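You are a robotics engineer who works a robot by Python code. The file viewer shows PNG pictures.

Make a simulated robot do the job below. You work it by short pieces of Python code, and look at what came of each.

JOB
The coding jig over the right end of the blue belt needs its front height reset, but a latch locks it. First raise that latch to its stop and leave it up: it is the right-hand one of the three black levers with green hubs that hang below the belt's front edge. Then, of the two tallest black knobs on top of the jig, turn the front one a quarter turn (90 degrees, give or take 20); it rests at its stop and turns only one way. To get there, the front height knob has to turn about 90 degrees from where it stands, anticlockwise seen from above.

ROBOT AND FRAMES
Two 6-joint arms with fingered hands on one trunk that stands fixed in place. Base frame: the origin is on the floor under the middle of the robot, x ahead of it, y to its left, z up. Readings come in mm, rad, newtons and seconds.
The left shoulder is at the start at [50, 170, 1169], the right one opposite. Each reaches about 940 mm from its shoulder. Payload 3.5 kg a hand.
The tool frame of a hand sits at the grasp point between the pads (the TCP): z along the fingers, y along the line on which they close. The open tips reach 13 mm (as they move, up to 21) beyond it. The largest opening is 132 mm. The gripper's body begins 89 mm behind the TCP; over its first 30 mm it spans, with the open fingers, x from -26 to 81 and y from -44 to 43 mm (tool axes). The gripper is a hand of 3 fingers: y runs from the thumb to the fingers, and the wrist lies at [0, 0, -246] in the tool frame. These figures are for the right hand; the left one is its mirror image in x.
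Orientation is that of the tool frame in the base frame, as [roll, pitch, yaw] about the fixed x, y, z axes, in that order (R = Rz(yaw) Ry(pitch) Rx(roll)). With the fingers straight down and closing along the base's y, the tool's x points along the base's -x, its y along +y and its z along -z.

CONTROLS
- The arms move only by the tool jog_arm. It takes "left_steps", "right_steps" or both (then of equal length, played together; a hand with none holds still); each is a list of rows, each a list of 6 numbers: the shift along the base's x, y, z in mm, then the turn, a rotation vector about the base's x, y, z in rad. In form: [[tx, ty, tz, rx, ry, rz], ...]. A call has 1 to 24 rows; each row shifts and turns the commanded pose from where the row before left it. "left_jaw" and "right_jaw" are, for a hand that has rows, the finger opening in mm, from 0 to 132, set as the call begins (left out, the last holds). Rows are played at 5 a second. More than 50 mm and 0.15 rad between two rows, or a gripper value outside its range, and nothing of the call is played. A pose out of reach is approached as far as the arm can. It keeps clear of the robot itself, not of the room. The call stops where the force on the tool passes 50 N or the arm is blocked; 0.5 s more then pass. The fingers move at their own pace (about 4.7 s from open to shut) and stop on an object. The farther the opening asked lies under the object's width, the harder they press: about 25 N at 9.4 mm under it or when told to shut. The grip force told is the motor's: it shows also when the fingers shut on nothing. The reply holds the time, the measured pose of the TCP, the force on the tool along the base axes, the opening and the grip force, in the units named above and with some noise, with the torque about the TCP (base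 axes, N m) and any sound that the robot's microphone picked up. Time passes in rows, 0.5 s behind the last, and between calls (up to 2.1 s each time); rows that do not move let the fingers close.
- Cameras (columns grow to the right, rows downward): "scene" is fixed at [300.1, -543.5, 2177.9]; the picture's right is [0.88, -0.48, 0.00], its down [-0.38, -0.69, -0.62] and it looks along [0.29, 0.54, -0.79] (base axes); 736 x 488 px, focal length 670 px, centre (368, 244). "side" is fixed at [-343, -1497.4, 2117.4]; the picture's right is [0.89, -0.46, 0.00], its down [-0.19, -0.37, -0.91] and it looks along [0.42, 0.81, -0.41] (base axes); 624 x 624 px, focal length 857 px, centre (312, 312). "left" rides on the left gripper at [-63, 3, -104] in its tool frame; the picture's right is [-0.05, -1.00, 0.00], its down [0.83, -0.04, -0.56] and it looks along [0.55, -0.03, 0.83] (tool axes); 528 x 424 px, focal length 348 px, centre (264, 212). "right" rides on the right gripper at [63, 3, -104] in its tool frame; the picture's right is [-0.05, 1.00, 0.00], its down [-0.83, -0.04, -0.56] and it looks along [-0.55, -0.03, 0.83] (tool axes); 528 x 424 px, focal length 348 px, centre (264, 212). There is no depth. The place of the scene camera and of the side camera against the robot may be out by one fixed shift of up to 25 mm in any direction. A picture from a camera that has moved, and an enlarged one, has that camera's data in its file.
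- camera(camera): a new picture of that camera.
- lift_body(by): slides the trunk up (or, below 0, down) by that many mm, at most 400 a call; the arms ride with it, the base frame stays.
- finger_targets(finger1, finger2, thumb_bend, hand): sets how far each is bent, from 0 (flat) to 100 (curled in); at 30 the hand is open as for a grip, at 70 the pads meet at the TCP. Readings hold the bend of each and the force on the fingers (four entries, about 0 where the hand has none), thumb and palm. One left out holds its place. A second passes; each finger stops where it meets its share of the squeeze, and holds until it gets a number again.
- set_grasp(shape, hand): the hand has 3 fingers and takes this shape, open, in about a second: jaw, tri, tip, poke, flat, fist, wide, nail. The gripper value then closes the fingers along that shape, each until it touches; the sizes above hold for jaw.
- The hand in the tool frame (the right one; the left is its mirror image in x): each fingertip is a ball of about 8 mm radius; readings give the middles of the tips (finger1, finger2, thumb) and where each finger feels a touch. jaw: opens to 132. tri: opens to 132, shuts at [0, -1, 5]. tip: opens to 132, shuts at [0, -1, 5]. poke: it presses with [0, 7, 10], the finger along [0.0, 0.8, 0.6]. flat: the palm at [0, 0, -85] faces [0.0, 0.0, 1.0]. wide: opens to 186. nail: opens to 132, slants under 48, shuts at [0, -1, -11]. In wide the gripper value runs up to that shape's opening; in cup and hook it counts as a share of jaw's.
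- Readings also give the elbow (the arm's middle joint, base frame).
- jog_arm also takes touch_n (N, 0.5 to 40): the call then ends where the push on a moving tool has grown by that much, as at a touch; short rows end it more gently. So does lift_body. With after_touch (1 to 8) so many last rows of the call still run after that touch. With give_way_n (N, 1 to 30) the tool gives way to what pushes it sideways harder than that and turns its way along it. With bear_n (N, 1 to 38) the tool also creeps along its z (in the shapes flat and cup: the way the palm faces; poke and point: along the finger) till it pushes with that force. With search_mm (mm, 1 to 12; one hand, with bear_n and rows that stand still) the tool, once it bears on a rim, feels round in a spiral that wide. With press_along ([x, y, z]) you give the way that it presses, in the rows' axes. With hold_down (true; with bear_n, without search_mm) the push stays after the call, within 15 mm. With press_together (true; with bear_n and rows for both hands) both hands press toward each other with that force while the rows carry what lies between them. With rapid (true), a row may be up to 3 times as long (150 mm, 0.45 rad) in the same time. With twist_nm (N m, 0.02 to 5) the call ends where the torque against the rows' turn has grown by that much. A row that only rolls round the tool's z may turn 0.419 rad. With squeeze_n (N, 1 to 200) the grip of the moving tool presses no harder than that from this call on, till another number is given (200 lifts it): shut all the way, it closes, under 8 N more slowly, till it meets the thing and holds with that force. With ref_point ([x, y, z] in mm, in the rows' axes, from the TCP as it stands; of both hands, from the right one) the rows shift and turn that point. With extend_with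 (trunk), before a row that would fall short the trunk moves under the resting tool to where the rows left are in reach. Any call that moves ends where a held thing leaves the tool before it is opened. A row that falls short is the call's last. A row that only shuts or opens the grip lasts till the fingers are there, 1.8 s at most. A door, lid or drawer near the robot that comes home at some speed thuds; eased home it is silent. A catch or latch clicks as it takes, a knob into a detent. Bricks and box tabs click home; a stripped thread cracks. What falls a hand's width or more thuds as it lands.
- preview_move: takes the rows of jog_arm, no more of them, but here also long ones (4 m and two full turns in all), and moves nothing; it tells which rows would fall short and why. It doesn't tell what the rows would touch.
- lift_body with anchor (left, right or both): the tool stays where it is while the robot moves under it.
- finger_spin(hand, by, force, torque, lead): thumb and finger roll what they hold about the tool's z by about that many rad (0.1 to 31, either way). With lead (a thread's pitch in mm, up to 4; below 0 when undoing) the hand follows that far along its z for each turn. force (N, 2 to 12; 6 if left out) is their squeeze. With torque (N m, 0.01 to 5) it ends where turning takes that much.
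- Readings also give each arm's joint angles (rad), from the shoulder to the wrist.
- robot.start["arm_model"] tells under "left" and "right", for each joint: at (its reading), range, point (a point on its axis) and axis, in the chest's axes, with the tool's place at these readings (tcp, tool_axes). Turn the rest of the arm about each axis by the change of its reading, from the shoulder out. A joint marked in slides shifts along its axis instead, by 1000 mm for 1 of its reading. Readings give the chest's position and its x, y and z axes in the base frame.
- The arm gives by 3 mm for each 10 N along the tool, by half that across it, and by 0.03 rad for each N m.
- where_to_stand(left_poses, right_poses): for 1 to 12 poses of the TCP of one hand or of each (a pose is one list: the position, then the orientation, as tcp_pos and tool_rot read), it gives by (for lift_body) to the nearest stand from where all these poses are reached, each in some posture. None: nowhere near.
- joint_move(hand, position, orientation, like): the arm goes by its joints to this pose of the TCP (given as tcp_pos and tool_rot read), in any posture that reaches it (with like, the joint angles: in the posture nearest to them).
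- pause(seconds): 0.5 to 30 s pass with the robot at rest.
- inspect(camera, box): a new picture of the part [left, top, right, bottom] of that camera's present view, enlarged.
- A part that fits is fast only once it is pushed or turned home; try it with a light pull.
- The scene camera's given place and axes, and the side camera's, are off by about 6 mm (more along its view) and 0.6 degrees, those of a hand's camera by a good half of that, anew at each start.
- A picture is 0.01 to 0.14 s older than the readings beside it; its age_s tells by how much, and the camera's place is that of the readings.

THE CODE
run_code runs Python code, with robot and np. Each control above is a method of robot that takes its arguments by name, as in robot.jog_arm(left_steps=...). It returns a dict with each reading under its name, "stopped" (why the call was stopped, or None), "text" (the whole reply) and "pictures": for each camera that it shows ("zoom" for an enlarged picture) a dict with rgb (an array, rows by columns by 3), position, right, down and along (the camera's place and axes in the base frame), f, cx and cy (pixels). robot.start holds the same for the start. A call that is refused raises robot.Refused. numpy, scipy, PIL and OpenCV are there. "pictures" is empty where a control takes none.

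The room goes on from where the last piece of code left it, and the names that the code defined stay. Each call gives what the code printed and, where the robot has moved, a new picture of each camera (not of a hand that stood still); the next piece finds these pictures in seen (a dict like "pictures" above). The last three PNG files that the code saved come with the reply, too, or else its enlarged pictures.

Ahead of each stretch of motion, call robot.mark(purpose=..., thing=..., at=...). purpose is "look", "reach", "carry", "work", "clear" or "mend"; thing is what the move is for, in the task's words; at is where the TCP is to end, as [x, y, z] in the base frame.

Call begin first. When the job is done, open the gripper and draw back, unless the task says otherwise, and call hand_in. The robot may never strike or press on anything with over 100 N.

Request:
begin()

```text
The code runs in /workdir/runs/start0.
time_s: 0.0
left_tcp_pos: [316.7, 638.6, 1083.4]
left_tool_rot: [3.139, 0.0, 3.141]
left_contact_force: [0.1, -0.3, 0.2]
left_torque: [0.01, -0.01, 0.03]
left_width: 131.7
left_finger_force: 0.1
left_shape: jaw
left_bend: [30.0, 30.0, 30.0]
left_finger forces: [0.0, 0.0, 0.0, 0.0, 0.1, 0.1]
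left_fingertips: [[-11.6, 73.5, 4.9], [11.7, 74.6, 5.2], [-0.6, -74.9, 3.4]]
left_joint angles: [1.054, 1.862, 0.0, 0.143, 0.0, -1.862, 0.518]
left_elbow: [268.2, 556.0, 1301.3]
right_tcp_pos: [681.9, -169.6, 1079.1]
right_tool_rot: [-3.141, 0.002, -3.141]
right_contact_force: [0.1, -0.1, 0.1]
right_torque: [0.01, 0.02, -0.01]
right_width: 131.8
right_finger_force: 0.0
right_shape: jaw
right_bend: [30.0, 30.0, 30.0]
right_finger forces: [0.0, 0.0, 0.1, 0.0, 0.0, 0.0]
right_fingertips: [[11.7, 74.2, 4.8], [-12.9, 73.8, 4.7], [-0.1, -74.7, 4.3]]
right_joint angles: [0.0, 1.815, 0.0, 0.23, 0.0, -1.815, -1.571]
right_elbow: [585.2, -170.1, 1299.8]
trunk travel left (down, up): [-654.0, 56.0]
chest position: [-0.1, 0.7, 1168.4]
chest axes: [[1.0, 0.0, 0.0], [0.0, 1.0, -0.0005], [0.0, 0.0005, 1.0]]
at 0 s; pictures: scene, right, left, side
```

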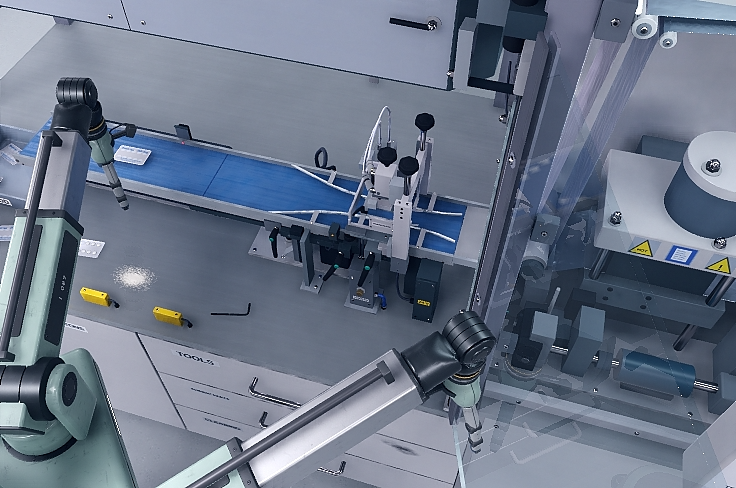

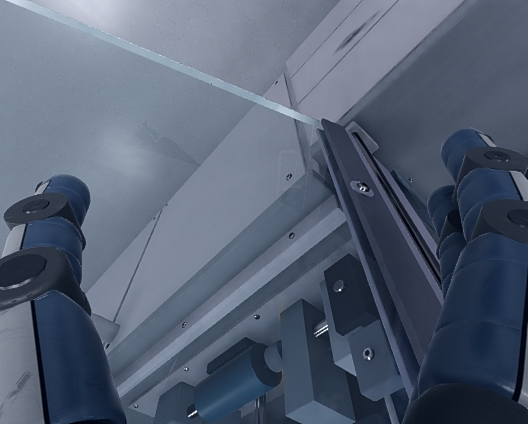

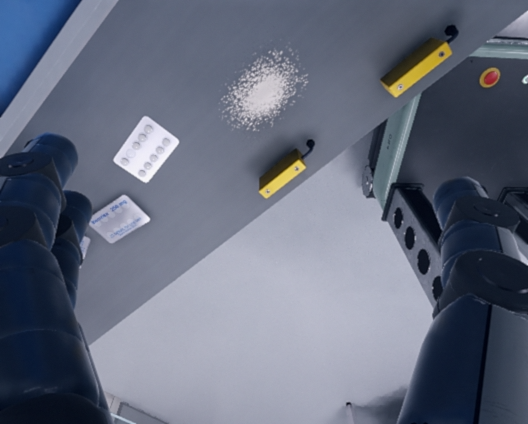

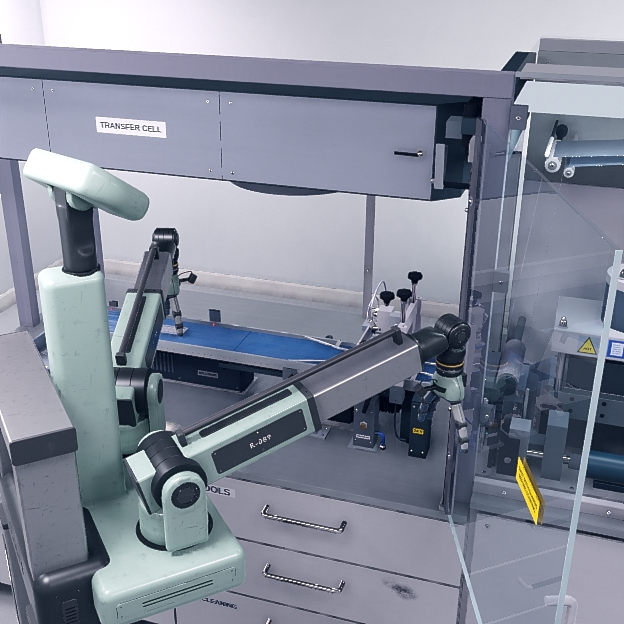

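```python
from PIL import Image
import json
print({k:v for k,v in robot.start.items() if k not in('pictures','text')})
z1=robot.inspect(camera='scene',box=[250,190,450,330])['pictures']['zoom']
z2=robot.inspect(camera='scene',box=[330,90,480,240])['pictures']['zoom']
z3=robot.inspect(camera='side',box=[300,250,480,470])['pictures']['zoom']
for z in (z1,z2,z3): print({k:(v if k!='rgb' else v.shape) for k,v in z.items()})
```

```text
{'stopped': None, 'time_s': 0.0, 'left_tcp_pos': [316.7, 638.6, 1083.4], 'left_tool_rot': [3.139, 0.0, 3.141], 'left_contact_force': [0.1, -0.3, 0.2], 'left_torque': [0.01, -0.01, 0.03], 'left_width': 131.7, 'left_finger_force': 0.1, 'left_shape': 'jaw', 'left_bend': [30.0, 30.0, 30.0], 'left_finger forces': [0.0, 0.0, 0.0, 0.0, 0.1, 0.1], 'left_fingertips': [[-11.6, 73.5, 4.9], [11.7, 74.6, 5.2], [-0.6, -74.9, 3.4]], 'left_joint angles': [1.054, 1.862, 0.0, 0.143, 0.0, -1.862, 0.518], 'left_elbow': [268.2, 556.0, 1301.3], 'right_tcp_pos': [681.9, -169.6, 1079.1], 'right_tool_rot': [-3.141, 0.002, -3.141], 'right_contact_force': [0.1, -0.1, 0.1], 'right_torque': [0.01, 0.02, -0.01], 'right_width': 131.8, 'right_finger_force': 0.0, 'right_shape': 'jaw', 'right_bend': [30.0, 30.0, 30.0], 'right_finger forces': [0.0, 0.0, 0.1, 0.0, 0.0, 0.0], 'right_fingertips': [[11.7, 74.2, 4.8], [-12.9, 73.8, 4.7], [-0.1, -74.7, 4.3]], 'right_joint angles': [0.0, 1.815, 0.0, 0.23, 0.0, -1.815, -1.571], 'right_elbow': [585.2, -170.1, 1299.8], 'trunk travel left (down, up)': [-654.0, 56.0], 'chest position': [-0.1, 0.7, 1168.4], 'chest axes': [[1.0, 0.0, 0.0], [0.0, 1.0, -0.0005], [0.0, 0.0005, 1.0]], 'arm_model': {'left': {'at': [1.05331, 1.86174, 0.00017, 0.14312, 0.0, -1.86174, 0.51749], 'range': [[-1.8675, 1.8675], [0.66323, 2.40855], [0.0, 0.0], [0.0, 0.27925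], [-2.86234, 2.86234], [-2.00713, 2.00713], [-3.00197, 3.00197]], 'point': [[50.0, 169.4, -129.2], [50.0, 169.4, 0.8], [192.1, 419.1, 87.0], [269.4, 554.8, 133.9], [269.4, 554.8, 133.9], [316.8, 638.0, 162.6], [316.8, 638.1, 97.6]], 'axis': [[0.0, -0.0005, 1.0], [0.8691, -0.4947, -0.0002], [0.0, 0.0, 0.0], [0.4739, 0.8324, 0.2874], [-0.4739, -0.8324, -0.2874], [0.8691, -0.4947, -0.0003], [0.0, -0.0006, 1.0]], 'slides': [False, False, False, True, False, False, False], 'tcp': [316.8, 638.2, -83.7], 'tool_axes': [[-1.0, -0.0001, 0.0], [-0.0001, 1.0, 0.0006], [0.0, 0.0006, -1.0]]}, 'right': {'at': [0.0, 1.81462, 0.0, 0.23126, 0.0, -1.81462, -1.5708], 'range': [[-1.8675, 1.8675], [0.66323, 2.40855], [0.0, 0.0], [0.0, 0.27925], [-2.86234, 2.86234], [-2.00713, 2.00713], [-3.00197, 3.00197]], 'point': [[50.0, -170.6, -129.4], [50.0, -170.6, 0.6], [341.1, -170.7, 73.1], [584.9, -170.7, 133.7], [584.9, -170.7, 133.7], [681.9, -170.8, 157.9], [681.9, -170.7, 92.9]], 'axis': [[0.0, 0.0005, -1.0], [0.0, -1.0, -0.0005], [0.0, 0.0, 0.0], [0.9704, -0.0002, 0.2415], [0.9704, -0.0002, 0.2415], [-0.0001, -1.0, -0.0005], [0.0001, 0.0005, -1.0]], 'slides': [False, False, False, True, False, False, False], 'tcp': [681.9, -170.6, -88.5], 'tool_axes': [[-1.0, 0.0001, -0.0001], [0.0001, 1.0, 0.0005], [0.0001, 0.0005, -1.0]]}}}
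{'position': array([ 300.1, -543.5, 2177.9]), 'right': array([ 0.8791, -0.4766,  0.    ]), 'down': array([-0.3754, -0.6924, -0.6162]), 'along': array([ 0.2937,  0.5417, -0.7876]), 'f': 2336.8, 'cx': 430.7, 'cy': 188.2, 'age_s': 0.06, 'rgb': (488, 736, 3)}
{'position': array([ 300.1, -543.5, 2177.9]), 'right': array([ 0.8791, -0.4766,  0.    ]), 'down': array([-0.3754, -0.6924, -0.6162]), 'along': array([ 0.2937,  0.5417, -0.7876]), 'f': 2181.0, 'cx': 247.6, 'cy': 501.0, 'age_s': 0.06, 'rgb': (488, 736, 3)}
{'position': array([ -343. , -1497.4,  2117.4]), 'right': array([ 0.8901, -0.4557,  0.    ]), 'down': array([-0.1873, -0.3658, -0.9116]), 'along': array([ 0.4154,  0.8115, -0.411 ]), 'f': 2431.4, 'cx': 90.8, 'cy': 175.9, 'age_s': 0.048, 'rgb': (624, 624, 3)}
at 0 s; pictures: 002_zoom.png, 003_zoom.png, 004_zoom.png
```

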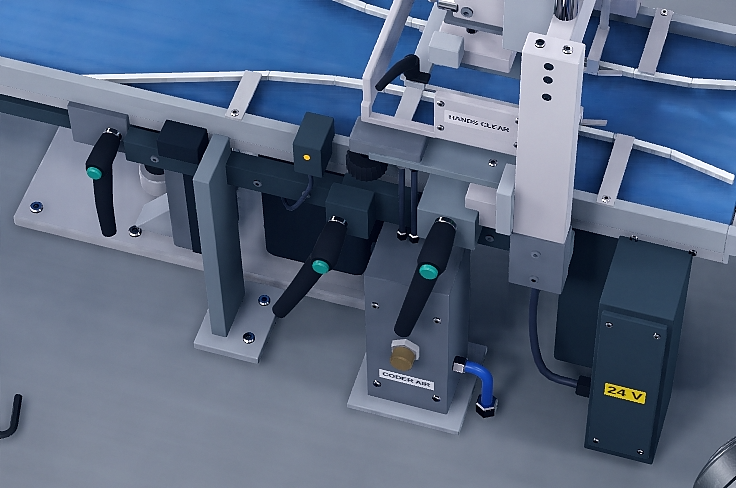

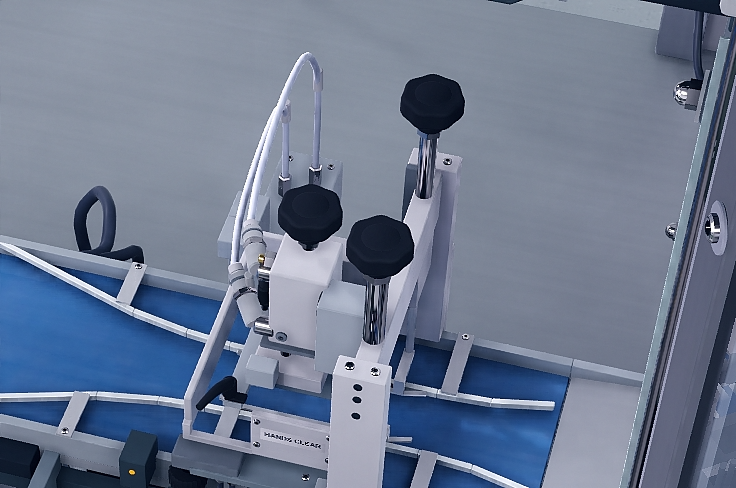

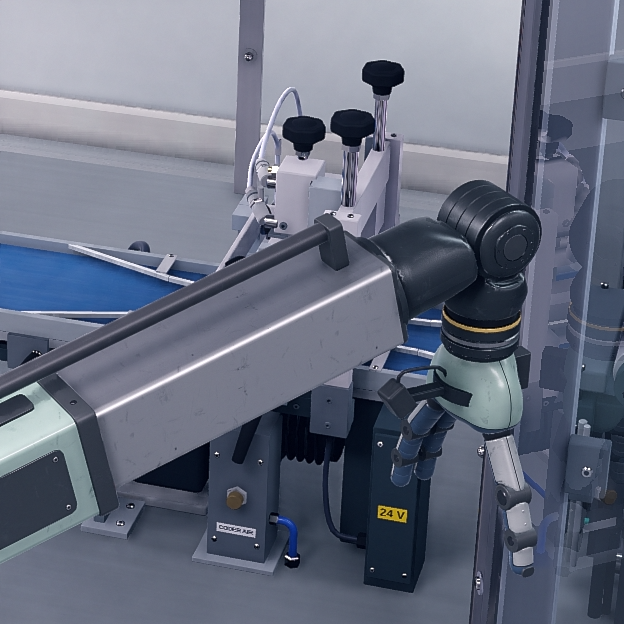

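```python
def ray(c,u,v):
    d=np.array(c['along'])+np.array(c['right'])*(u-c['cx'])/c['f']+np.array(c['down'])*(v-c['cy'])/c['f']
    return np.array(c['position'],float),d/np.linalg.norm(d)
def tri(*obs):
    A=np.zeros((3,3));b=np.zeros(3);rs=[]
    for c,u,v in obs:
        p,d=ray(c,u,v);M=np.eye(3)-np.outer(d,d);A+=M;b+=M@p;rs.append((p,M))
    x=np.linalg.solve(A,b)
    return x.round(1),[round(float(np.linalg.norm(M@(x-p))),1) for p,M in rs]
def proj(c,P):
    d=np.array(P,float)-c['position'];z=d@c['along']
    return np.array([c['cx']+c['f']*(d@c['right'])/z,c['cy']+c['f']*(d@c['down'])/z])
def atz(c,u,v,z):
    p,d=ray(c,u,v);return p+d*(z-p[2])/d[2]
z4=robot.inspect(camera='scene',box=[325,225,425,305])['pictures']['zoom']
z5=robot.inspect(camera='side',box=[335,365,435,465])['pictures']['zoom']
z6=robot.inspect(camera='side',box=[350,255,450,355])['pictures']['zoom']
print('front knob',tri((z2,380,240),(z3,352,119)))
print('rear knob',tri((z2,433,97),(z3,383,69)))
print('mid knob',tri((z2,310,207),(z3,303,124)))
print('brass',tri((z1,402,358),(z3,234,500)))
print('24V',tri((z1,625,394),(z3,392,514)))
print('lever tip',tri((z1,402,333),(z3,238,459)))
```

```text
front knob (array([ 815.5,  237.7, 1240.9]), [1.0, 1.0])
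rear knob (array([ 911.8,  332.9, 1239.3]), [1.5, 1.5])
mid knob (array([ 808.3,  309.6, 1210. ]), [0.8, 0.8])
brass (array([706.2, 246.3, 855.6]), [0.1, 0.1])
24V (array([821.6, 145. , 863.4]), [0.5, 0.5])
lever tip (array([698.2, 228.8, 913.5]), [0.7, 0.7])
at 0 s; pictures: 005_zoom.png, 006_zoom.png, 007_zoom.png
```

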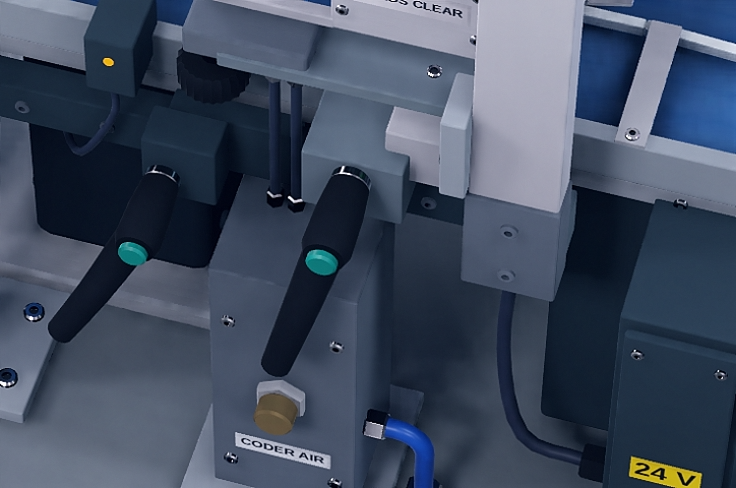

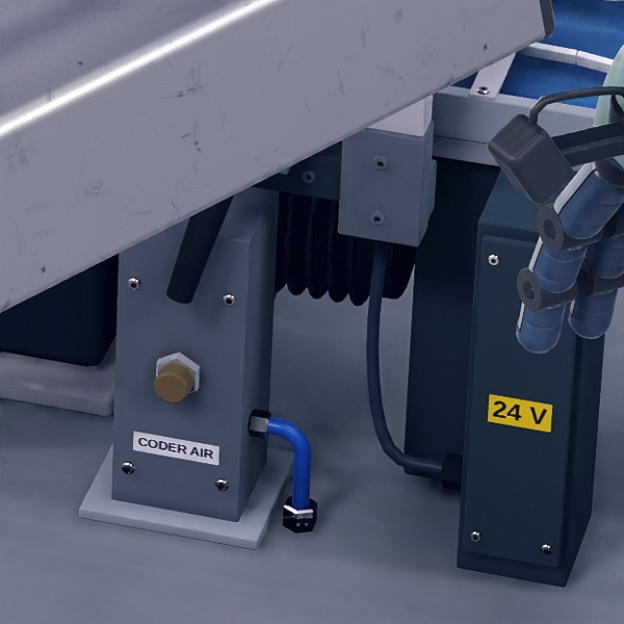

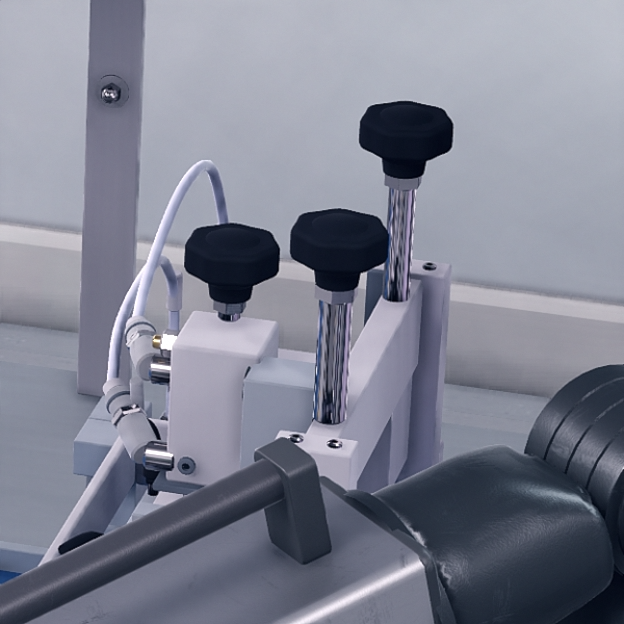

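```python
pts={'air screw TL':((228,321),(134,284)),'air screw TR':((336,347),(229,299)),'air BL':((231,457),(127,468)),'air BR':((334,482),(221,485)),
'post screw1':((509,232),(380,163)),'post screw2':((506,275),(377,217)),'rail screw':((428,203),(308,177)),'24 TL':((637,355),(493,259)),'brass':((274,416),(173,384)),
'tip':((276,368),(180,295)),'strap screw':((631,133),(483,91)),'post BL':((462,279),(339,234)),'post BR':((553,300),(418,246))}
P={}
for k,(a,b) in pts.items():
    P[k],e=tri((z4,*a),(z5,*b));print(k,P[k],e)
z7=robot.inspect(camera='scene',box=[340,0,560,150])['pictures']['zoom']
z8=robot.inspect(camera='side',box=[340,80,540,280])['pictures']['zoom']
z9=robot.inspect(camera='scene',box=[345,235,405,295])['pictures']['zoom']
```

```text
air screw TL [697.7 267.2 897.3] [0.4, 0.4]
air screw TR [728.2 236.7 897.6] [0.5, 0.5]
air BL [697.7 268.9 800.6] [0.2, 0.2]
air BR [728.9 239.2 799.6] [0.4, 0.4]
post screw1 [787.  211.1 963.8] [0.6, 0.6]
post screw2 [786.8 211.2 936.7] [0.6, 0.6]
rail screw [777.4 253.7 937.7] [0.7, 0.7]
24 TL [810.6 155.8 938.2] [0.7, 0.7]
brass [705.6 244.9 855.8] [0.6, 0.6]
tip [699.6 231.1 910.4] [0.5, 0.5]
strap screw [842.3 216.9 982.8] [1.2, 1.2]
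post BL [776.6 225.5 923.5] [0.7, 0.7]
post BR [801.8 200.7 923.6] [0.7, 0.7]
at 0 s; pictures: 008_zoom.png, 009_zoom.png, 010_zoom.png
```

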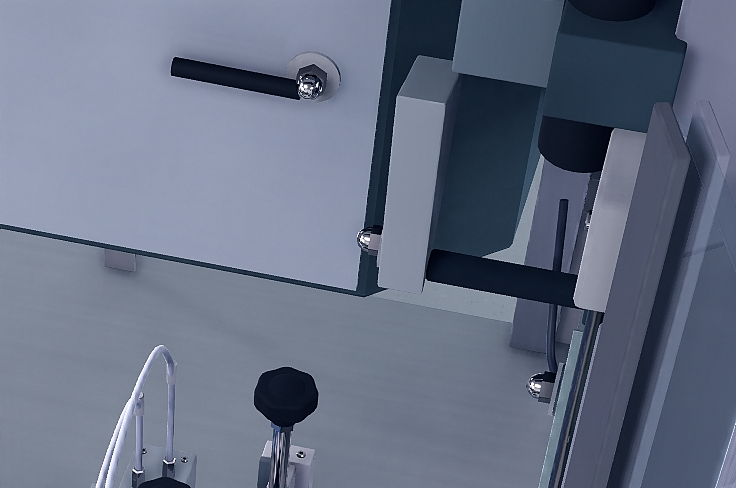

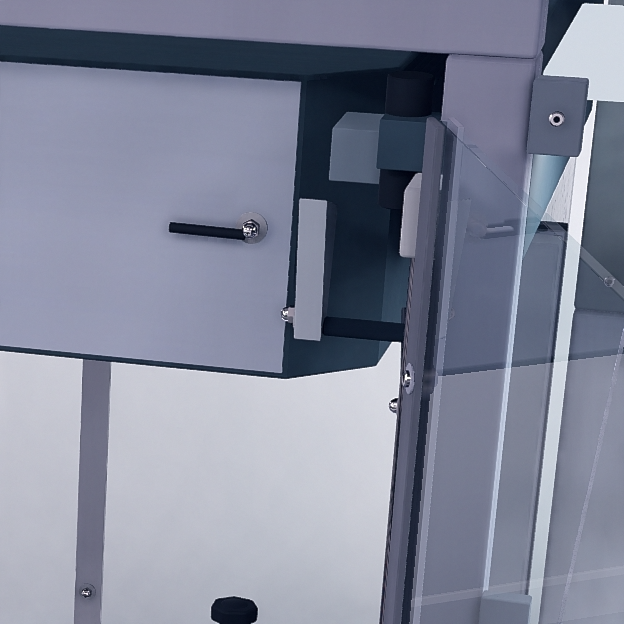

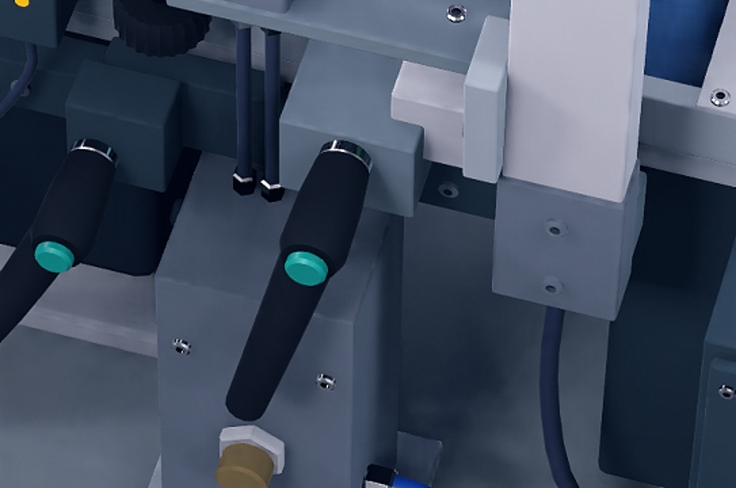

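```python
S=robot.start['pictures']
print(S.keys())
# belt direction
a=atz(z1,0,58,982);b=atz(z1,736,232,982);print(a,b,np.degrees(np.arctan2(*(b-a)[1::-1])))
hc,e=tri((z7,359,290),(z8,283,373));print('housing corner',hc,e)
a=atz(z7,0,224,hc[2]);print(np.degrees(np.arctan2(*(hc-a)[1::-1])))
th=np.radians(45.3)
n=np.array([np.cos(th),np.sin(th),0]);r=np.array([np.sin(th),-np.cos(th),0]);up=np.array([0,0,1.])
M=np.array([r,n,up])
def m(p): return (M@np.array(p,float)).round(1)
def b_(q): return M.T@np.array(q,float)
for k in P: print(k,m(P[k]))
print('housing',m(hc))
print('nut',m(tri((z7,367,240),(z8,286,314))[0]),'nut2',m(tri((z7,538,386),(z8,393,405))[0]))
print('handle',m(tri((z7,310,85),(z8,250,231))[0]))
print('knobs',m([815.5,237.7,1240.9]),m([911.8,332.9,1239.3]),m([808.3,309.6,1210]))
print('shoulders',m([50,170,1169]),m([50,-170,1169]),'tcp',m([316.7,638.6,1083]),m([682,-170,1079]))
def atm(c,u,v,i,val):
    p,d=ray(c,u,v);p=M@p;d=M@d;return (p+d*(val-p[i])/d[i]).round(1)
for nn in (650,660,670,680,690):
    print(nn,'green',atm(z9,305,271,1,nn),'mid green',atm(z9,53,259,1,nn),'mid tip',atm(z4,60,335,1,nn-10),'left green',atm(z1,94,173,1,nn),atm(z1,108,233,1,nn-10))
for nn in (700,710,720,730):
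    print(nn,'base',atm(z9,347,160,1,nn),'blockTL',atm(z9,280,118,1,nn),'blockBR',atm(z9,413,215,1,nn),'mid base',atm(z9,94,156,1,nn))
z10=robot.inspect(camera='side',box=[400,330,624,624])['pictures']['zoom']
z11=robot.inspect(camera='scene',box=[380,250,736,488])['pictures']['zoom']
```

```text
dict_keys(['scene', 'right', 'left', 'side'])
[542.35086735 517.22166086 982.        ] [900.95625385 154.53338423 982.        ] -45.32431987930515
housing corner [ 785.7  101.  1532.7] [1.5, 1.5]
-44.55670559858881
air screw TL [308.  680.7 897.3]
air screw TR [351.1 680.5 897.6]
air BL [306.8 681.9 800.6]
air BR [349.8 682.7 799.6]
post screw1 [410.9 703.6 963.8]
post screw2 [410.7 703.6 936.7]
rail screw [374.1 727.1 937.7]
24 TL [466.6 680.9 938.2]
brass [329.3 670.4 855.8]
tip [334.7 656.4 910.4]
strap screw [446.1 746.6 982.8]
post BL [393.4 706.5 923.5]
post BR [428.7 706.6 923.6]
housing [ 487.4  624.4 1532.7]
nut [ 493.   589.7 1587.8] nut2 [ 575.9  589.5 1526.5]
handle [ 458.3  615.8 1640.5]
knobs [ 412.5  742.6 1240.9] [ 413.9  878.  1239.3] [ 356.8  788.6 1210. ]
shoulders [ -84.  156. 1169.] [ 155.1  -85.7 1169. ] tcp [-224.1  676.7 1083. ] [ 604.3  358.9 1079. ]
650 green [353.6 650.  992.5] mid green [281.7 650.  970.4] mid tip [254.9 640.  922.7] left green [ 132.7  650.  1015.4] [140.5 640.  967.7]
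660 green [350.7 660.  978.2] mid green [277.9 660.  955.8] mid tip [250.7 650.  907.3] left green [ 127.1  660.  1001.3] [134.9 650.  952.9]
670 green [347.7 670.  963.8] mid green [274.1 670.  941.2] mid tip [246.5 660.  891.9] left green [121.5 670.  987.2] [129.3 660.  938. ]
680 green [344.8 680.  949.5] mid green [270.3 680.  926.5] mid tip [242.3 670.  876.5] left green [115.9 680.  973.2] [123.8 670.  923.2]
690 green [341.9 690.  935.1] mid green [266.5 690.  911.9] mid tip [238.2 680.  861.1] left green [110.3 690.  959.1] [118.2 680.  908.3]
700 base [351.1 700.  977.6] blockTL [331.9 700.  989.6] blockBR [370.3 700.  959.3] mid base [277.  700.  952.1]
710 base [348.3 710.  963.8] blockTL [328.8 710.  976. ] blockBR [367.7 710.  945.4] mid base [273.3 710.  938. ]
720 base [345.5 720.  950.1] blockTL [325.8 720.  962.4] blockBR [365.1 720.  931.5] mid base [269.7 720.  924. ]
730 base [342.7 730.  936.4] blockTL [322.8 730.  948.8] blockBR [362.6 730.  917.5] mid base [266.1 730.  910. ]
at 0 s; pictures: 011_zoom.png, 012_zoom.png
```

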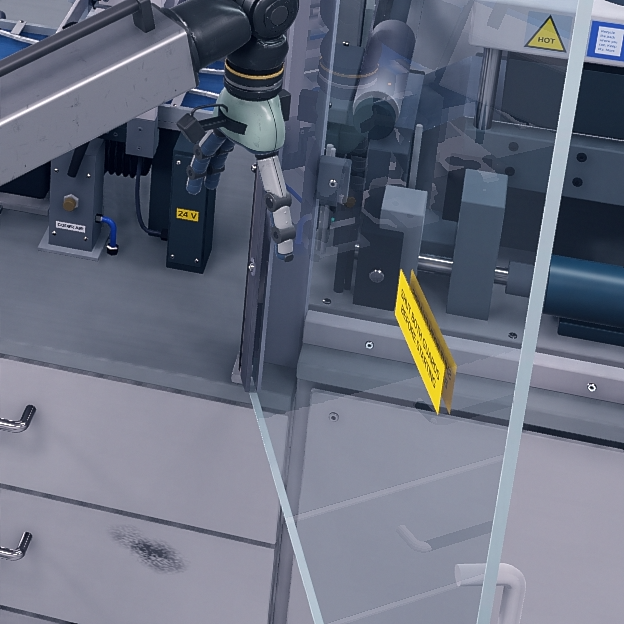

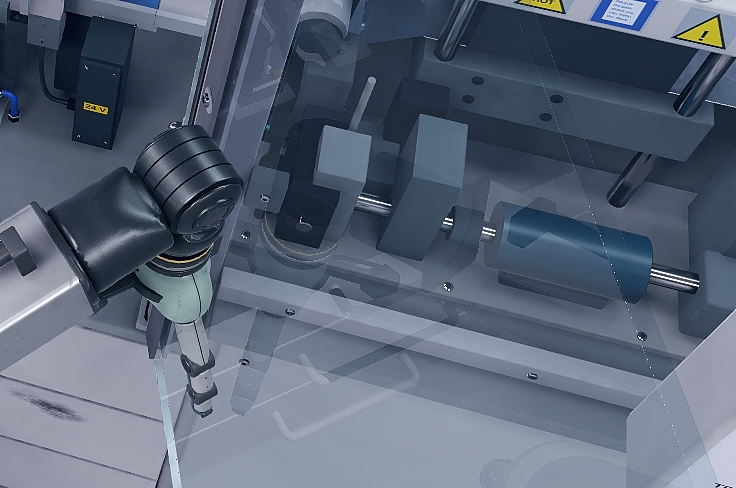

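```python
from scipy.spatial.transform import Rotation as Rot
import cv2
def pose(rd,h): return np.array(rd[h+'_tcp_pos'],float),Rot.from_euler('xyz',rd[h+'_tool_rot']).as_matrix()
def tips(rd,h):
    p,R=pose(rd,h);return [p+R@np.array(t) for t in rd[h+'_fingertips']]
def zoomat(cam,Pw,half):
    u,v=proj(S[cam],Pw);return robot.inspect(camera=cam,box=[int(u-half),int(v-half),int(u+half),int(v+half)])['pictures']['zoom']
def draw(c,pts,rad=8,col=(255,0,0),im=None):
    im=np.ascontiguousarray(c['rgb']).copy() if im is None else im
    for p in pts:
        u,v=proj(c,p);d=(np.array(p)-c['position'])@c['along']
        cv2.circle(im,(int(round(u)),int(round(v))),max(1,int(rad*c['f']/d)),col,1);cv2.circle(im,(int(round(u)),int(round(v))),1,col,-1)
    return im
Z={}
for h in ('right','left'):
    T=tips(robot.start,h);ims=[]
    for cam in ('scene','side'):
        c=zoomat(cam,robot.start[h+'_tcp_pos'],45);Z[h,cam]=c
        im=draw(c,T);print(h,cam,[proj(c,t).round() for t in T],c['f'])
        ims.append(np.pad(im,((0,624-im.shape[0]),(0,0),(0,0))))
    Image.fromarray(np.hstack(ims)).save(f'cal_{h}.png')
```

```text
right scene [array([218.,  86.]), array([281.,  55.]), array([500., 445.])] 3635.0
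right side [array([155., 230.]), array([217., 212.]), array([453., 440.])] 5943.3
left scene [array([355., 133.]), array([300., 151.]), array([429., 369.])] 3635.0
left side [array([288., 253.]), array([234., 263.]), array([382., 393.])] 5943.3
at 0 s; pictures: cal_right.png, cal_left.png
```

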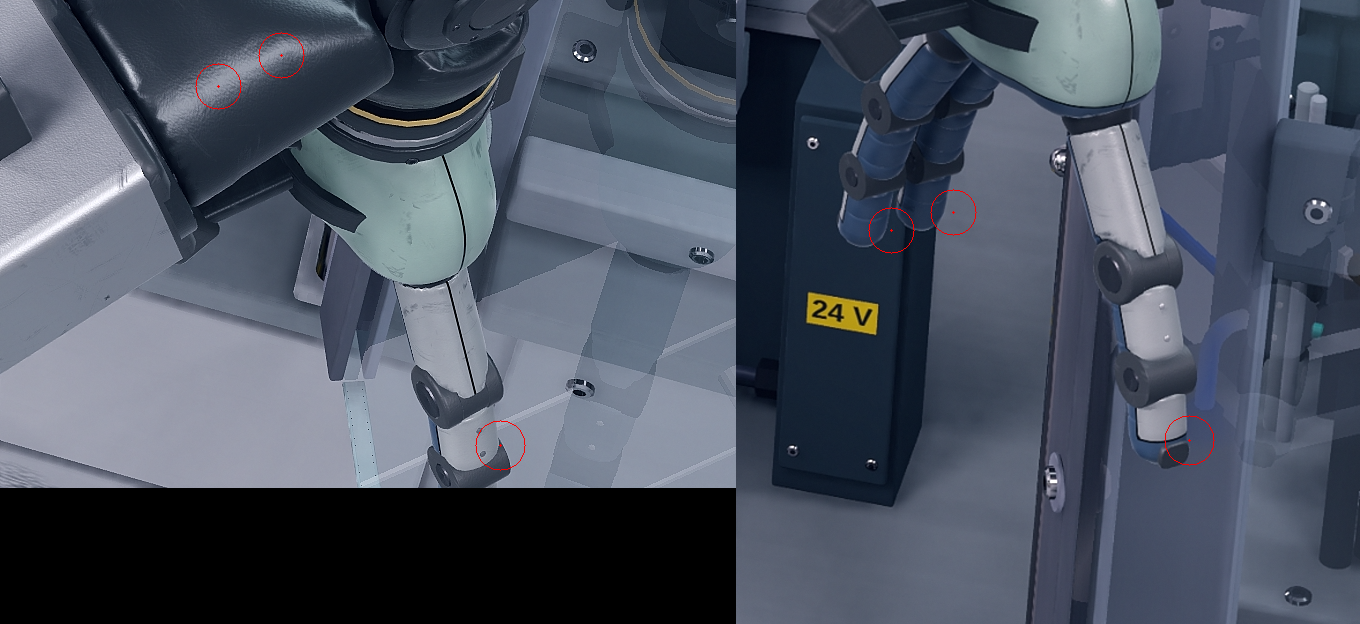

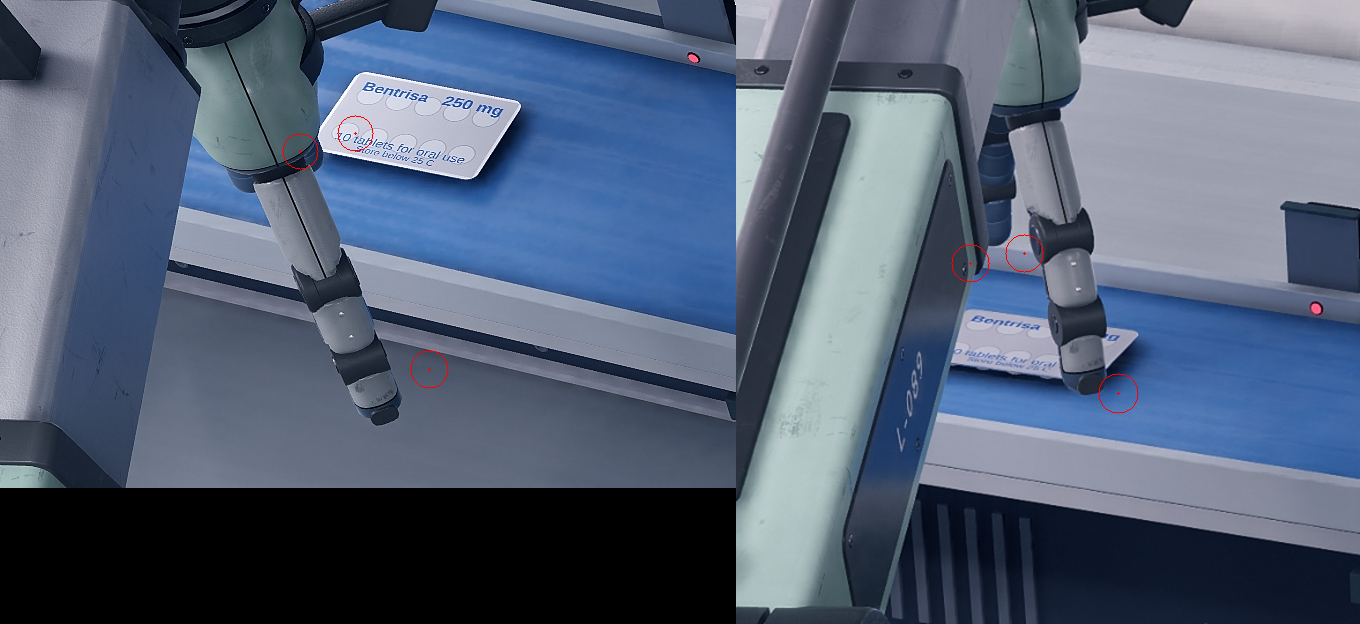

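```python
TR=tips(robot.start,'right');TL=tips(robot.start,'left')
c=zoomat('scene',TR[2],45);Z['rt']=c
Image.fromarray(draw(c,TR)).save('rt.png');print(proj(c,TR[2]))
x,e=tri((Z['left','scene'],378,403),(Z['left','side'],1084-736,375));print('left thumb',x,e,TL[2]-x)
x,e=tri((z11,203,405),(Z['right','side'],1162-736,444));print('right thumb',x,e,TR[2]-x)
```

```text
[369.63577455 244.26298176]
left thumb [ 293.6  528.6 1107.4] [0.9, 0.9] [ 23.65561552  35.10872431 -27.59417811]
right thumb [ 659.3 -258.9 1088.7] [0.0, 0.0] [ 22.75278395  14.59754214 -13.85551951]
at 0 s; pictures: rt.png
```

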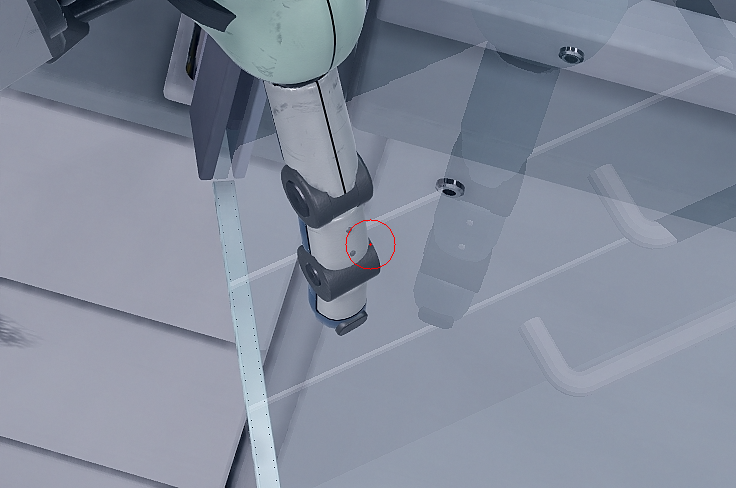

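```python
from scipy.optimize import least_squares
CAM=['scene','side','right','left']
OBS=[] # (camname,pic,u,v,point name or xyz,sigma px)
def add(cam,c,u,v,p,s=2.): OBS.append((cam,c,u,v,p,s))
add('scene',Z['left','scene'],378,403,TL[2],3);add('side',Z['left','side'],348,375,TL[2],3)
add('scene',Z['rt'],340,308,TR[2],3);add('side',Z['right','side'],426,444,TR[2],3)
add('side',Z['right','side'],862-736,223,TR[0],3);add('side',Z['right','side'],923-736,207,TR[1],3)
for k,(a,b) in pts.items(): add('scene',z4,*a,k);add('side',z5,*b,k)
add('scene',z2,380,238,'kf');add('side',z6,339,222,'kf',3)
add('scene',z2,433,95,'kr');add('side',z6,406,113,'kr',3)
add('scene',z2,310,206,'km');add('side',z6,232,238,'km',3)
def corr(cam,c,x):
    i=CAM.index(cam);q=x[3+6*i:9+6*i]
    A=np.array([c['right'],c['down'],c['along']]).T
    A2=A@Rot.from_rotvec(q[3:]).as_matrix()
    d=dict(c);d['position']=np.array(c['position'])+A@q[:3]+(x[:3] if i<2 else 0)
    d['right'],d['down'],d['along']=A2.T
    return d
def bundle(verbose=True):
    global X,PW
    cnt={}
    for o in OBS:
        if isinstance(o[4],str): cnt.setdefault(o[4],[]).append(o)
    names=[k for k in cnt if len(cnt[k])>1]
    p0=[tri(*[(o[1],o[2],o[3]) for o in cnt[k]])[0] for k in names]
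    sig=np.array([14]*3+([4,4,7]+[.007]*3)*2+([2,2,3]+[.004]*3)*2)
    use=[o for o in OBS if not isinstance(o[4],str) or o[4] in names]
    def f(x):
        res=[x[:27]/sig]
        for cam,c,u,v,p,s in use:
            if isinstance(p,str): j=27+3*names.index(p);p=x[j:j+3]
            res.append((proj(corr(cam,c,x),p)-[u,v])/s)
        return np.concatenate(res)
    s=least_squares(f,np.concatenate([np.zeros(27)]+p0),x_scale=np.concatenate([sig,np.ones(3*len(names))*5]))
    X=s.x[:27];C=np.sqrt(np.diag(np.linalg.inv(s.jac.T@s.jac)))
    PW={k:s.x[27+3*j:30+3*j] for j,k in enumerate(names)}
    if verbose:
        print(X.round(3))
        for j,k in enumerate(names): print(k,PW[k].round(1),m(PW[k]),C[27+3*j:30+3*j].round(1))
        rr=s.fun[27:].reshape(-1,2)
        for o,e in zip(use,rr):
            if np.abs(e).max()>1.8: print('res',o[0],o[4],e.round(1))
np.set_printoptions(suppress=True,linewidth=160)
bundle()
c9=corr('scene',z9,X)
for nn in (690,700,705,710): print(atm(c9,305,271,1,nn))
AM=robot.start['arm_model']
def fk(h,q,chest=(0,0.7,1168.4)):
    a=AM[h];R=np.eye(3);t=np.zeros(3);pts_=[]
    for i in range(7):
        ax=np.array(a['axis'][i]);p=np.array(a['point'][i]);d=q[i]-a['at'][i]
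        if a['slides'][i]: t=t+R@(ax*d*1000)
        elif np.linalg.norm(ax)>0:
            Ri=Rot.from_rotvec(ax/np.linalg.norm(ax)*d).as_matrix();t=t+R@(p-Ri@p);R=R@Ri
        pts_.append(R@p+t+chest)
    return R@np.array(a['tcp'])+t+chest,R@np.array(a['tool_axes']).T,pts_
def ik(h,p,R,q0,chest=(0,0.7,1168.4)):
    idx=[0,1,3,4,5,6]
    def f(x):
        q=np.zeros(7);q[idx]=x;pp,RR,_=fk(h,q,chest)
        return np.r_[(pp-p)/300,Rot.from_matrix(RR@R.T).as_rotvec()]
    s=least_squares(f,np.array(q0)[idx]);q=np.zeros(7);q[idx]=s.x
    rg=np.array(AM[h]['range']);ok=bool(np.all(q>=rg[:,0]-1e-3)&np.all(q<=rg[:,1]+1e-3)) and s.cost<1e-6
    return q,ok
```

```text
[17.508 10.967 -4.513 -0.448 -0.756  3.533  0.002  0.003  0.     1.281 -0.122  0.274 -0.004 -0.001 -0.004 -0.    -0.    -0.    -0.     0.    -0.     0.
 -0.    -0.    -0.     0.    -0.   ]
air screw TL [727.7 295.5 869.8] [309.4 721.9 869.8] [2.4 3.3 3.3]
air screw TR [758.4 264.1 870.6] [353.3 721.2 870.6] [2.4 3.2 3.3]
air BL [727.9 297.1 771.6] [308.4 723.2 771.6] [2.7 3.7 3.8]
air BR [759.3 266.6 771.1] [352.2 723.6 771.1] [2.8 3.6 3.8]
post screw1 [817.7 237.9 938.3] [413.8 744.3 938.3] [2.5 3.1 3.2]
post screw2 [817.5 238.  910.9] [413.7 744.2 910.9] [2.6 3.2 3.3]
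rail screw [808.3 281.7 911.1] [376.4 768.8 911.1] [2.6 3.4 3.4]
24 TL [841.1 181.1 913.4] [470.5 720.4 913.4] [2.6 2.9 3.2]
brass [735.6 272.5 828.1] [331.1 711.1 828.1] [2.5 3.4 3.5]
tip [729.3 258.4 883.7] [336.6 696.7 883.7] [2.3 3.1 3.2]
strap screw [873.7 243.9 957.7] [449.5 787.9 957.7] [2.8 3.3 3.3]
post BL [807.3 252.6 897.2] [396.1 747.4 897.2] [2.6 3.3 3.3]
post BR [832.7 227.1 897.8] [432.1 747.1 897.8] [2.7 3.2 3.3]
kf [ 844.4  263.  1224.2] [ 415.2  780.9 1224.2] [3.1 4.4 3.6]
kr [ 943.1  361.6 1220.8] [ 416.   920.4 1220.8] [4.1 5.6 4.3]
km [ 839.6  339.  1188.5] [ 358.3  831.5 1188.5] [3.2 4.8 3.8]
[356.1 690.  967.2]
[353.3 700.  953. ]
[351.8 705.  945.8]
[350.4 710.  938.7]
at 0 s; pictures: none, as the robot has not moved
```

```python
def frame(z,x):
    z=np.array(z,float);z/=np.linalg.norm(z);x=np.array(x,float);x-=z*(x@z);x/=np.linalg.norm(x);return np.array([x,np.cross(z,x),z]).T
def RV(v): return Rot.from_rotvec(v).as_matrix()
def LG(R): return Rot.from_matrix(R).as_rotvec()
hub=b_([350,710,938])
def hd(a): return -np.sin(np.radians(a))*r-np.cos(np.radians(a))*up   # a: degrees from straight down toward the left
for h in ('right','left'):
  p0,R0=pose(robot.start,h)
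  for sgn in (1,-1):
    q=np.array(robot.start[h+'_joint angles'])
    R1=frame(n,sgn*hd(14));p1=hub+36*hd(14)-110*n
    w=LG(R1@R0.T);print(h,'x sign',sgn,'turn',np.linalg.norm(w).round(2),'dist',np.linalg.norm(p1-p0).round())
    for t in np.linspace(0,1,21):
        q,ok=ik(h,p0+(p1-p0)*t,RV(w*t)@R0,q)
        if round(t*20)%4==0: print('  ',q.round(2),ok,m(fk(h,q)[2][5]))
    qs=q.copy()
    for dirn in (1,-1):
        q=qs.copy()
        for a in np.arange(0,151,10):
            q,ok=ik(h,hub+36*hd(14+dirn*a)-10*n,frame(n,sgn*hd(14+dirn*a)),q)
            if a%50==0: print('   a',dirn*a,q.round(2),ok)
```

```text
right x sign 1 turn 1.64 dist 398.0
   [-0.    1.81  0.    0.23 -0.   -1.81 -1.57] True [ 603.6  358.8 1325.5]
   [-0.05  1.76  0.    0.15  0.15 -1.48 -1.6 ] True [ 533.7  332.2 1277.9]
   [-0.12  1.65  0.    0.09  0.32 -1.09 -1.7 ] True [ 472.   311.8 1207.1]
   [-0.2   1.46  0.    0.05  0.63 -0.66 -1.99] True [ 419.5  305.  1116.8]
   [-0.29  1.24  0.    0.07  1.55 -0.41 -2.94] True [ 376.3  317.7 1013. ]
   [-0.39  1.06  0.    0.13  2.42 -0.64 -3.86] False [341.3 353.6 903. ]
   a 0 [-0.46  1.13  0.    0.21  2.46 -0.54 -3.86] False
   a 50 [-0.5   1.16  0.    0.19  2.5  -0.5  -3.01] False
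   a 100 [-0.5   1.2   0.    0.18  2.44 -0.46 -2.08] True
   a 150 [-0.46  1.24  0.    0.18  2.33 -0.46 -1.09] True
   a 0 [-0.46  1.13  0.    0.21  2.46 -0.54 -3.86] False
   a -50 [-0.41  1.15  0.    0.22  2.37 -0.56 -4.65] False
   a -100 [-0.39  1.19  0.    0.21  2.28 -0.55 -5.43] False
   a -150 [-0.4   1.23  0.    0.2   2.25 -0.51 -6.27] False
right x sign -1 turn 2.76 dist 398.0
   [-0.    1.81  0.    0.23 -0.   -1.81 -1.57] True [ 603.6  358.8 1325.5]
   [ 0.03  1.73  0.    0.25  0.38 -1.85 -1.13] True [ 635.8  364.4 1271.4]
   [ 0.04  1.6   0.    0.23  0.77 -1.7  -0.75] True [ 633.   347.5 1185. ]
   [ 0.01  1.42  0.    0.18  1.13 -1.4  -0.49] True [ 580.6  327.4 1081.4]
   [-0.12  1.23  0.    0.14  1.58 -1.   -0.41] True [478.4 324.4 980.9]
   [-0.39  1.06  0.    0.13  2.42 -0.64 -0.72] True [341.2 353.6 903. ]
   a 0 [-0.46  1.13  0.    0.21  2.46 -0.54 -0.72] True
   a 50 [-0.5   1.16  0.    0.19  2.5  -0.5   0.13] True
   a 100 [-0.5   1.2   0.    0.18  2.44 -0.46  1.06] True
   a 150 [-0.46  1.24  0.    0.18  2.33 -0.46  2.05] True
   a 0 [-0.46  1.13  0.    0.21  2.46 -0.54 -0.72] True
   a -50 [-0.41  1.15  0.    0.22  2.37 -0.56 -1.51] True
   a -100 [-0.39  1.19  0.    0.21  2.28 -0.55 -2.29] True
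   a -150 [-0.4   1.23  0.    0.2   2.25 -0.51 -3.12] False
left x sign 1 turn 1.64 dist 598.0
   [ 1.05  1.86  0.    0.14 -0.   -1.86  0.52] True [-223.6  676.2 1329.7]
   [ 0.89  1.82  0.    0.03  0.1  -1.52  0.77] True [-128.1  586.1 1281.2]
   [ 0.62  1.68  0.   -0.07  0.01 -1.05  1.13] False [ -24.4  502.3 1209.6]
   [ 0.23  1.42  0.   -0.09 -0.63 -0.61  1.99] False [  88.5  432.1 1118.5]
   [-0.13  1.17  0.   -0.02 -1.52 -0.79  3.08] False [ 210.7  381.3 1013.9]
   [-0.35  1.05  0.    0.12 -1.8  -1.2   3.46] False [341.2 353.7 903.1]
   a 0 [-0.17  1.1   0.    0.16 -1.88 -1.04  3.46] False
   a 50 [-0.14  1.11  0.    0.14 -1.89 -1.01  2.58] True
   a 100 [-0.14  1.16  0.    0.12 -1.86 -0.99  1.65] True
   a 150 [-0.17  1.21  0.    0.13 -1.81 -1.    0.71] True
   a 0 [-0.17  1.1   0.    0.16 -1.88 -1.04  3.46] False
   a -50 [-0.2   1.12  0.    0.18 -1.85 -1.05  4.29] False
   a -100 [-0.22  1.17  0.    0.18 -1.81 -1.05  5.1 ] False
   a -150 [-0.21  1.21  0.    0.16 -1.79 -1.04  5.94] False
left x sign -1 turn 2.76 dist 598.0
   [ 1.05  1.86  0.    0.14 -0.   -1.86  0.52] True [-223.6  676.2 1329.7]
   [ 0.67  1.79  0.    0.06 -0.37 -1.65  0.46] True [ -26.1  618.2 1274.5]
   [ 0.27  1.61  0.    0.02 -0.77 -1.49  0.51] True [ 136.4  537.8 1187.1]
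   [-0.05  1.38  0.    0.04 -1.14 -1.42  0.55] True [ 249.3  454.3 1082.8]
   [-0.25  1.18  0.    0.08 -1.47 -1.35  0.47] True [312.7 387.9 981.7]
   [-0.35  1.05  0.    0.12 -1.8  -1.2   0.31] True [341.2 353.7 903.1]
   a 0 [-0.17  1.1   0.    0.16 -1.88 -1.04  0.31] True
   a 50 [-0.14  1.11  0.    0.14 -1.89 -1.01 -0.57] True
   a 100 [-0.14  1.16  0.    0.12 -1.86 -0.99 -1.49] True
   a 150 [-0.17  1.21  0.    0.13 -1.81 -1.   -2.43] True
   a 0 [-0.17  1.1   0.    0.16 -1.88 -1.04  0.31] True
   a -50 [-0.2   1.12  0.    0.18 -1.85 -1.05  1.15] True
   a -100 [-0.22  1.17  0.    0.18 -1.81 -1.05  1.96] True
   a -150 [-0.21  1.21  0.    0.16 -1.79 -1.04  2.79] True
at 0 s; pictures: none, as the robot has not moved
```

```python
def plane(c,a,b):
    p,d1=ray(c,*a);_,d2=ray(c,*b);N=np.cross(d1,d2);return p,N/np.linalg.norm(N)
c10=corr('side',z10,X);c11=corr('scene',z11,X)
pp,N=plane(S['right'],(10,0),(318,124))
D=[]
for c,uv in ((c11,(158,358)),(c11,(174,488)),(c10,(254,393)),(c10,(318,624))):
    p,d=ray(c,*uv);x=p+d*((pp-p)@N)/(d@N);D.append(x);print(x.round(),m(x))
dd=D[3]-D[2];dd[2]=0;dd/=np.linalg.norm(dd);dN=np.cross(dd,up);dN*=np.sign(dN@(-D[2]));print(dN)
HP=np.array([[x,y,z] for x in(-28,28) for y in(-84,84) for z in(13,-60)]+[[85,20,-104],[85,-20,-104],[85,0,-130]])
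def rows_from(poses,p,R):
    rows=[]
    for p2,R2 in poses:
        rows.append([float(v) for v in np.r_[p2-p,LG(R2@R.T)]]);p,R=p2,R2
    return rows
def resample(fn,maxd=45,maxa=0.14,N=None):
    ts=np.linspace(0,1,201);ps=[fn(t) for t in ts]
    s=np.r_[0,np.cumsum([max(np.linalg.norm(b[0]-a[0])/maxd,np.linalg.norm(LG(b[1]@a[1].T))/maxa) for a,b in zip(ps,ps[1:])])]
    N=N or int(np.ceil(s[-1]));return [fn(np.interp(s[-1]*k/N,s,ts)) for k in range(1,N+1)]
p0,R0=pose(robot.start,'right');q0=np.array(robot.start['right_joint angles'])
R1=frame(n,-hd(14));p1=hub+36*hd(14)-105*n
w0=p0-246*R0[:,2];w1=p1-246*R1[:,2];w=LG(R1@R0.T)
def fn(t):
    R=RV(w*t)@R0;return w0+(w1-w0)*t+246*R[:,2],R
poses=resample(fn);q=q0
for p,R in poses:
    q,ok=ik('right',p,R,q);H=p+HP@R.T
    print(m(p),q.round(2),ok,'door',((H-D[2])@dN).min().round(),'nmax',(H@n).max().round(),'zmin',H[:,2].min().round())
rows=rows_from(poses,p0,R0);print(robot.preview_move(right_steps=rows)['text'])
```

```text
[ 768. -101.  783.] [617.2 468.3 783. ]
[ 697. -231.  819.] [658.5 326.1 818.7]
[793. -73. 743.] [615.3 505.6 742.7]
[ 707. -327.  639.] [732.2 265.3 638.8]
[-0.94696765  0.32132891  0.        ]
[ 567.7  366.8 1059.2] [-0.02  1.78  0.    0.22  0.09 -1.83 -1.44] True door 53.0 nmax 450.0 zmin 1038.0
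[ 532.5  376.5 1041.7] [-0.03  1.75  0.    0.2   0.19 -1.83 -1.31] True door 85.0 nmax 463.0 zmin 1012.0
[ 498.8  388.2 1026.5] [-0.05  1.72  0.    0.19  0.29 -1.81 -1.18] True door 116.0 nmax 476.0 zmin 990.0
[ 467.   401.6 1013.5] [-0.06  1.69  0.    0.18  0.39 -1.78 -1.06] True door 130.0 nmax 491.0 zmin 970.0
[ 437.4  416.4 1002.6] [-0.08  1.66  0.    0.17  0.49 -1.74 -0.94] True door 139.0 nmax 506.0 zmin 953.0
[410.3 432.4 993.6] [-0.1   1.62  0.    0.16  0.58 -1.68 -0.83] True door 147.0 nmax 521.0 zmin 940.0
[386.  449.3 986.2] [-0.11  1.59  0.    0.15  0.68 -1.62 -0.74] True door 153.0 nmax 536.0 zmin 928.0
[364.8 466.6 980.2] [-0.13  1.55  0.    0.14  0.77 -1.54 -0.65] True door 157.0 nmax 550.0 zmin 920.0
[346.7 484.2 975.3] [-0.15  1.51  0.    0.13  0.86 -1.46 -0.58] True door 160.0 nmax 565.0 zmin 913.0
[331.9 501.7 971.2] [-0.17  1.47  0.    0.13  0.96 -1.37 -0.52] True door 162.0 nmax 578.0 zmin 909.0
[320.5 518.7 967.6] [-0.19  1.43  0.    0.12  1.05 -1.28 -0.47] True door 163.0 nmax 592.0 zmin 907.0
[312.2 534.9 964.1] [-0.21  1.39  0.    0.12  1.15 -1.19 -0.43] True door 163.0 nmax 605.0 zmin 905.0
[307.2 550.  960.4] [-0.23  1.35  0.    0.12  1.26 -1.1  -0.4 ] True door 163.0 nmax 615.0 zmin 905.0
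[305.2 563.7 956.1] [-0.25  1.31  0.    0.12  1.37 -1.   -0.39] True door 162.0 nmax 623.0 zmin 905.0
[305.9 575.8 951.1] [-0.27  1.27  0.    0.12  1.5  -0.92 -0.4 ] True door 159.0 nmax 629.0 zmin 906.0
[309.3 586.  944.8] [-0.3   1.23  0.    0.12  1.65 -0.84 -0.42] True door 153.0 nmax 632.0 zmin 906.0
[314.9 594.2 937.1] [-0.32  1.18  0.    0.12  1.81 -0.76 -0.47] True door 146.0 nmax 633.0 zmin 905.0
[322.3 600.2 927.8] [-0.34  1.14  0.    0.12  2.   -0.7  -0.53] True door 136.0 nmax 630.0 zmin 894.0
[331.3 603.8 916.5] [-0.37  1.1   0.    0.13  2.2  -0.66 -0.62] True door 126.0 nmax 625.0 zmin 876.0
[341.3 605.  903.1] [-0.39  1.07  0.    0.13  2.43 -0.63 -0.72] True door 118.0 nmax 618.0 zmin 856.0
every row is in reach
right fingertips at the last pose, as now bent (base frame): [[725.0, 141.0, 898.0], [721.0, 145.0, 875.0], [619.0, 244.0, 923.0]]
at 0 s; pictures: scene, side
```

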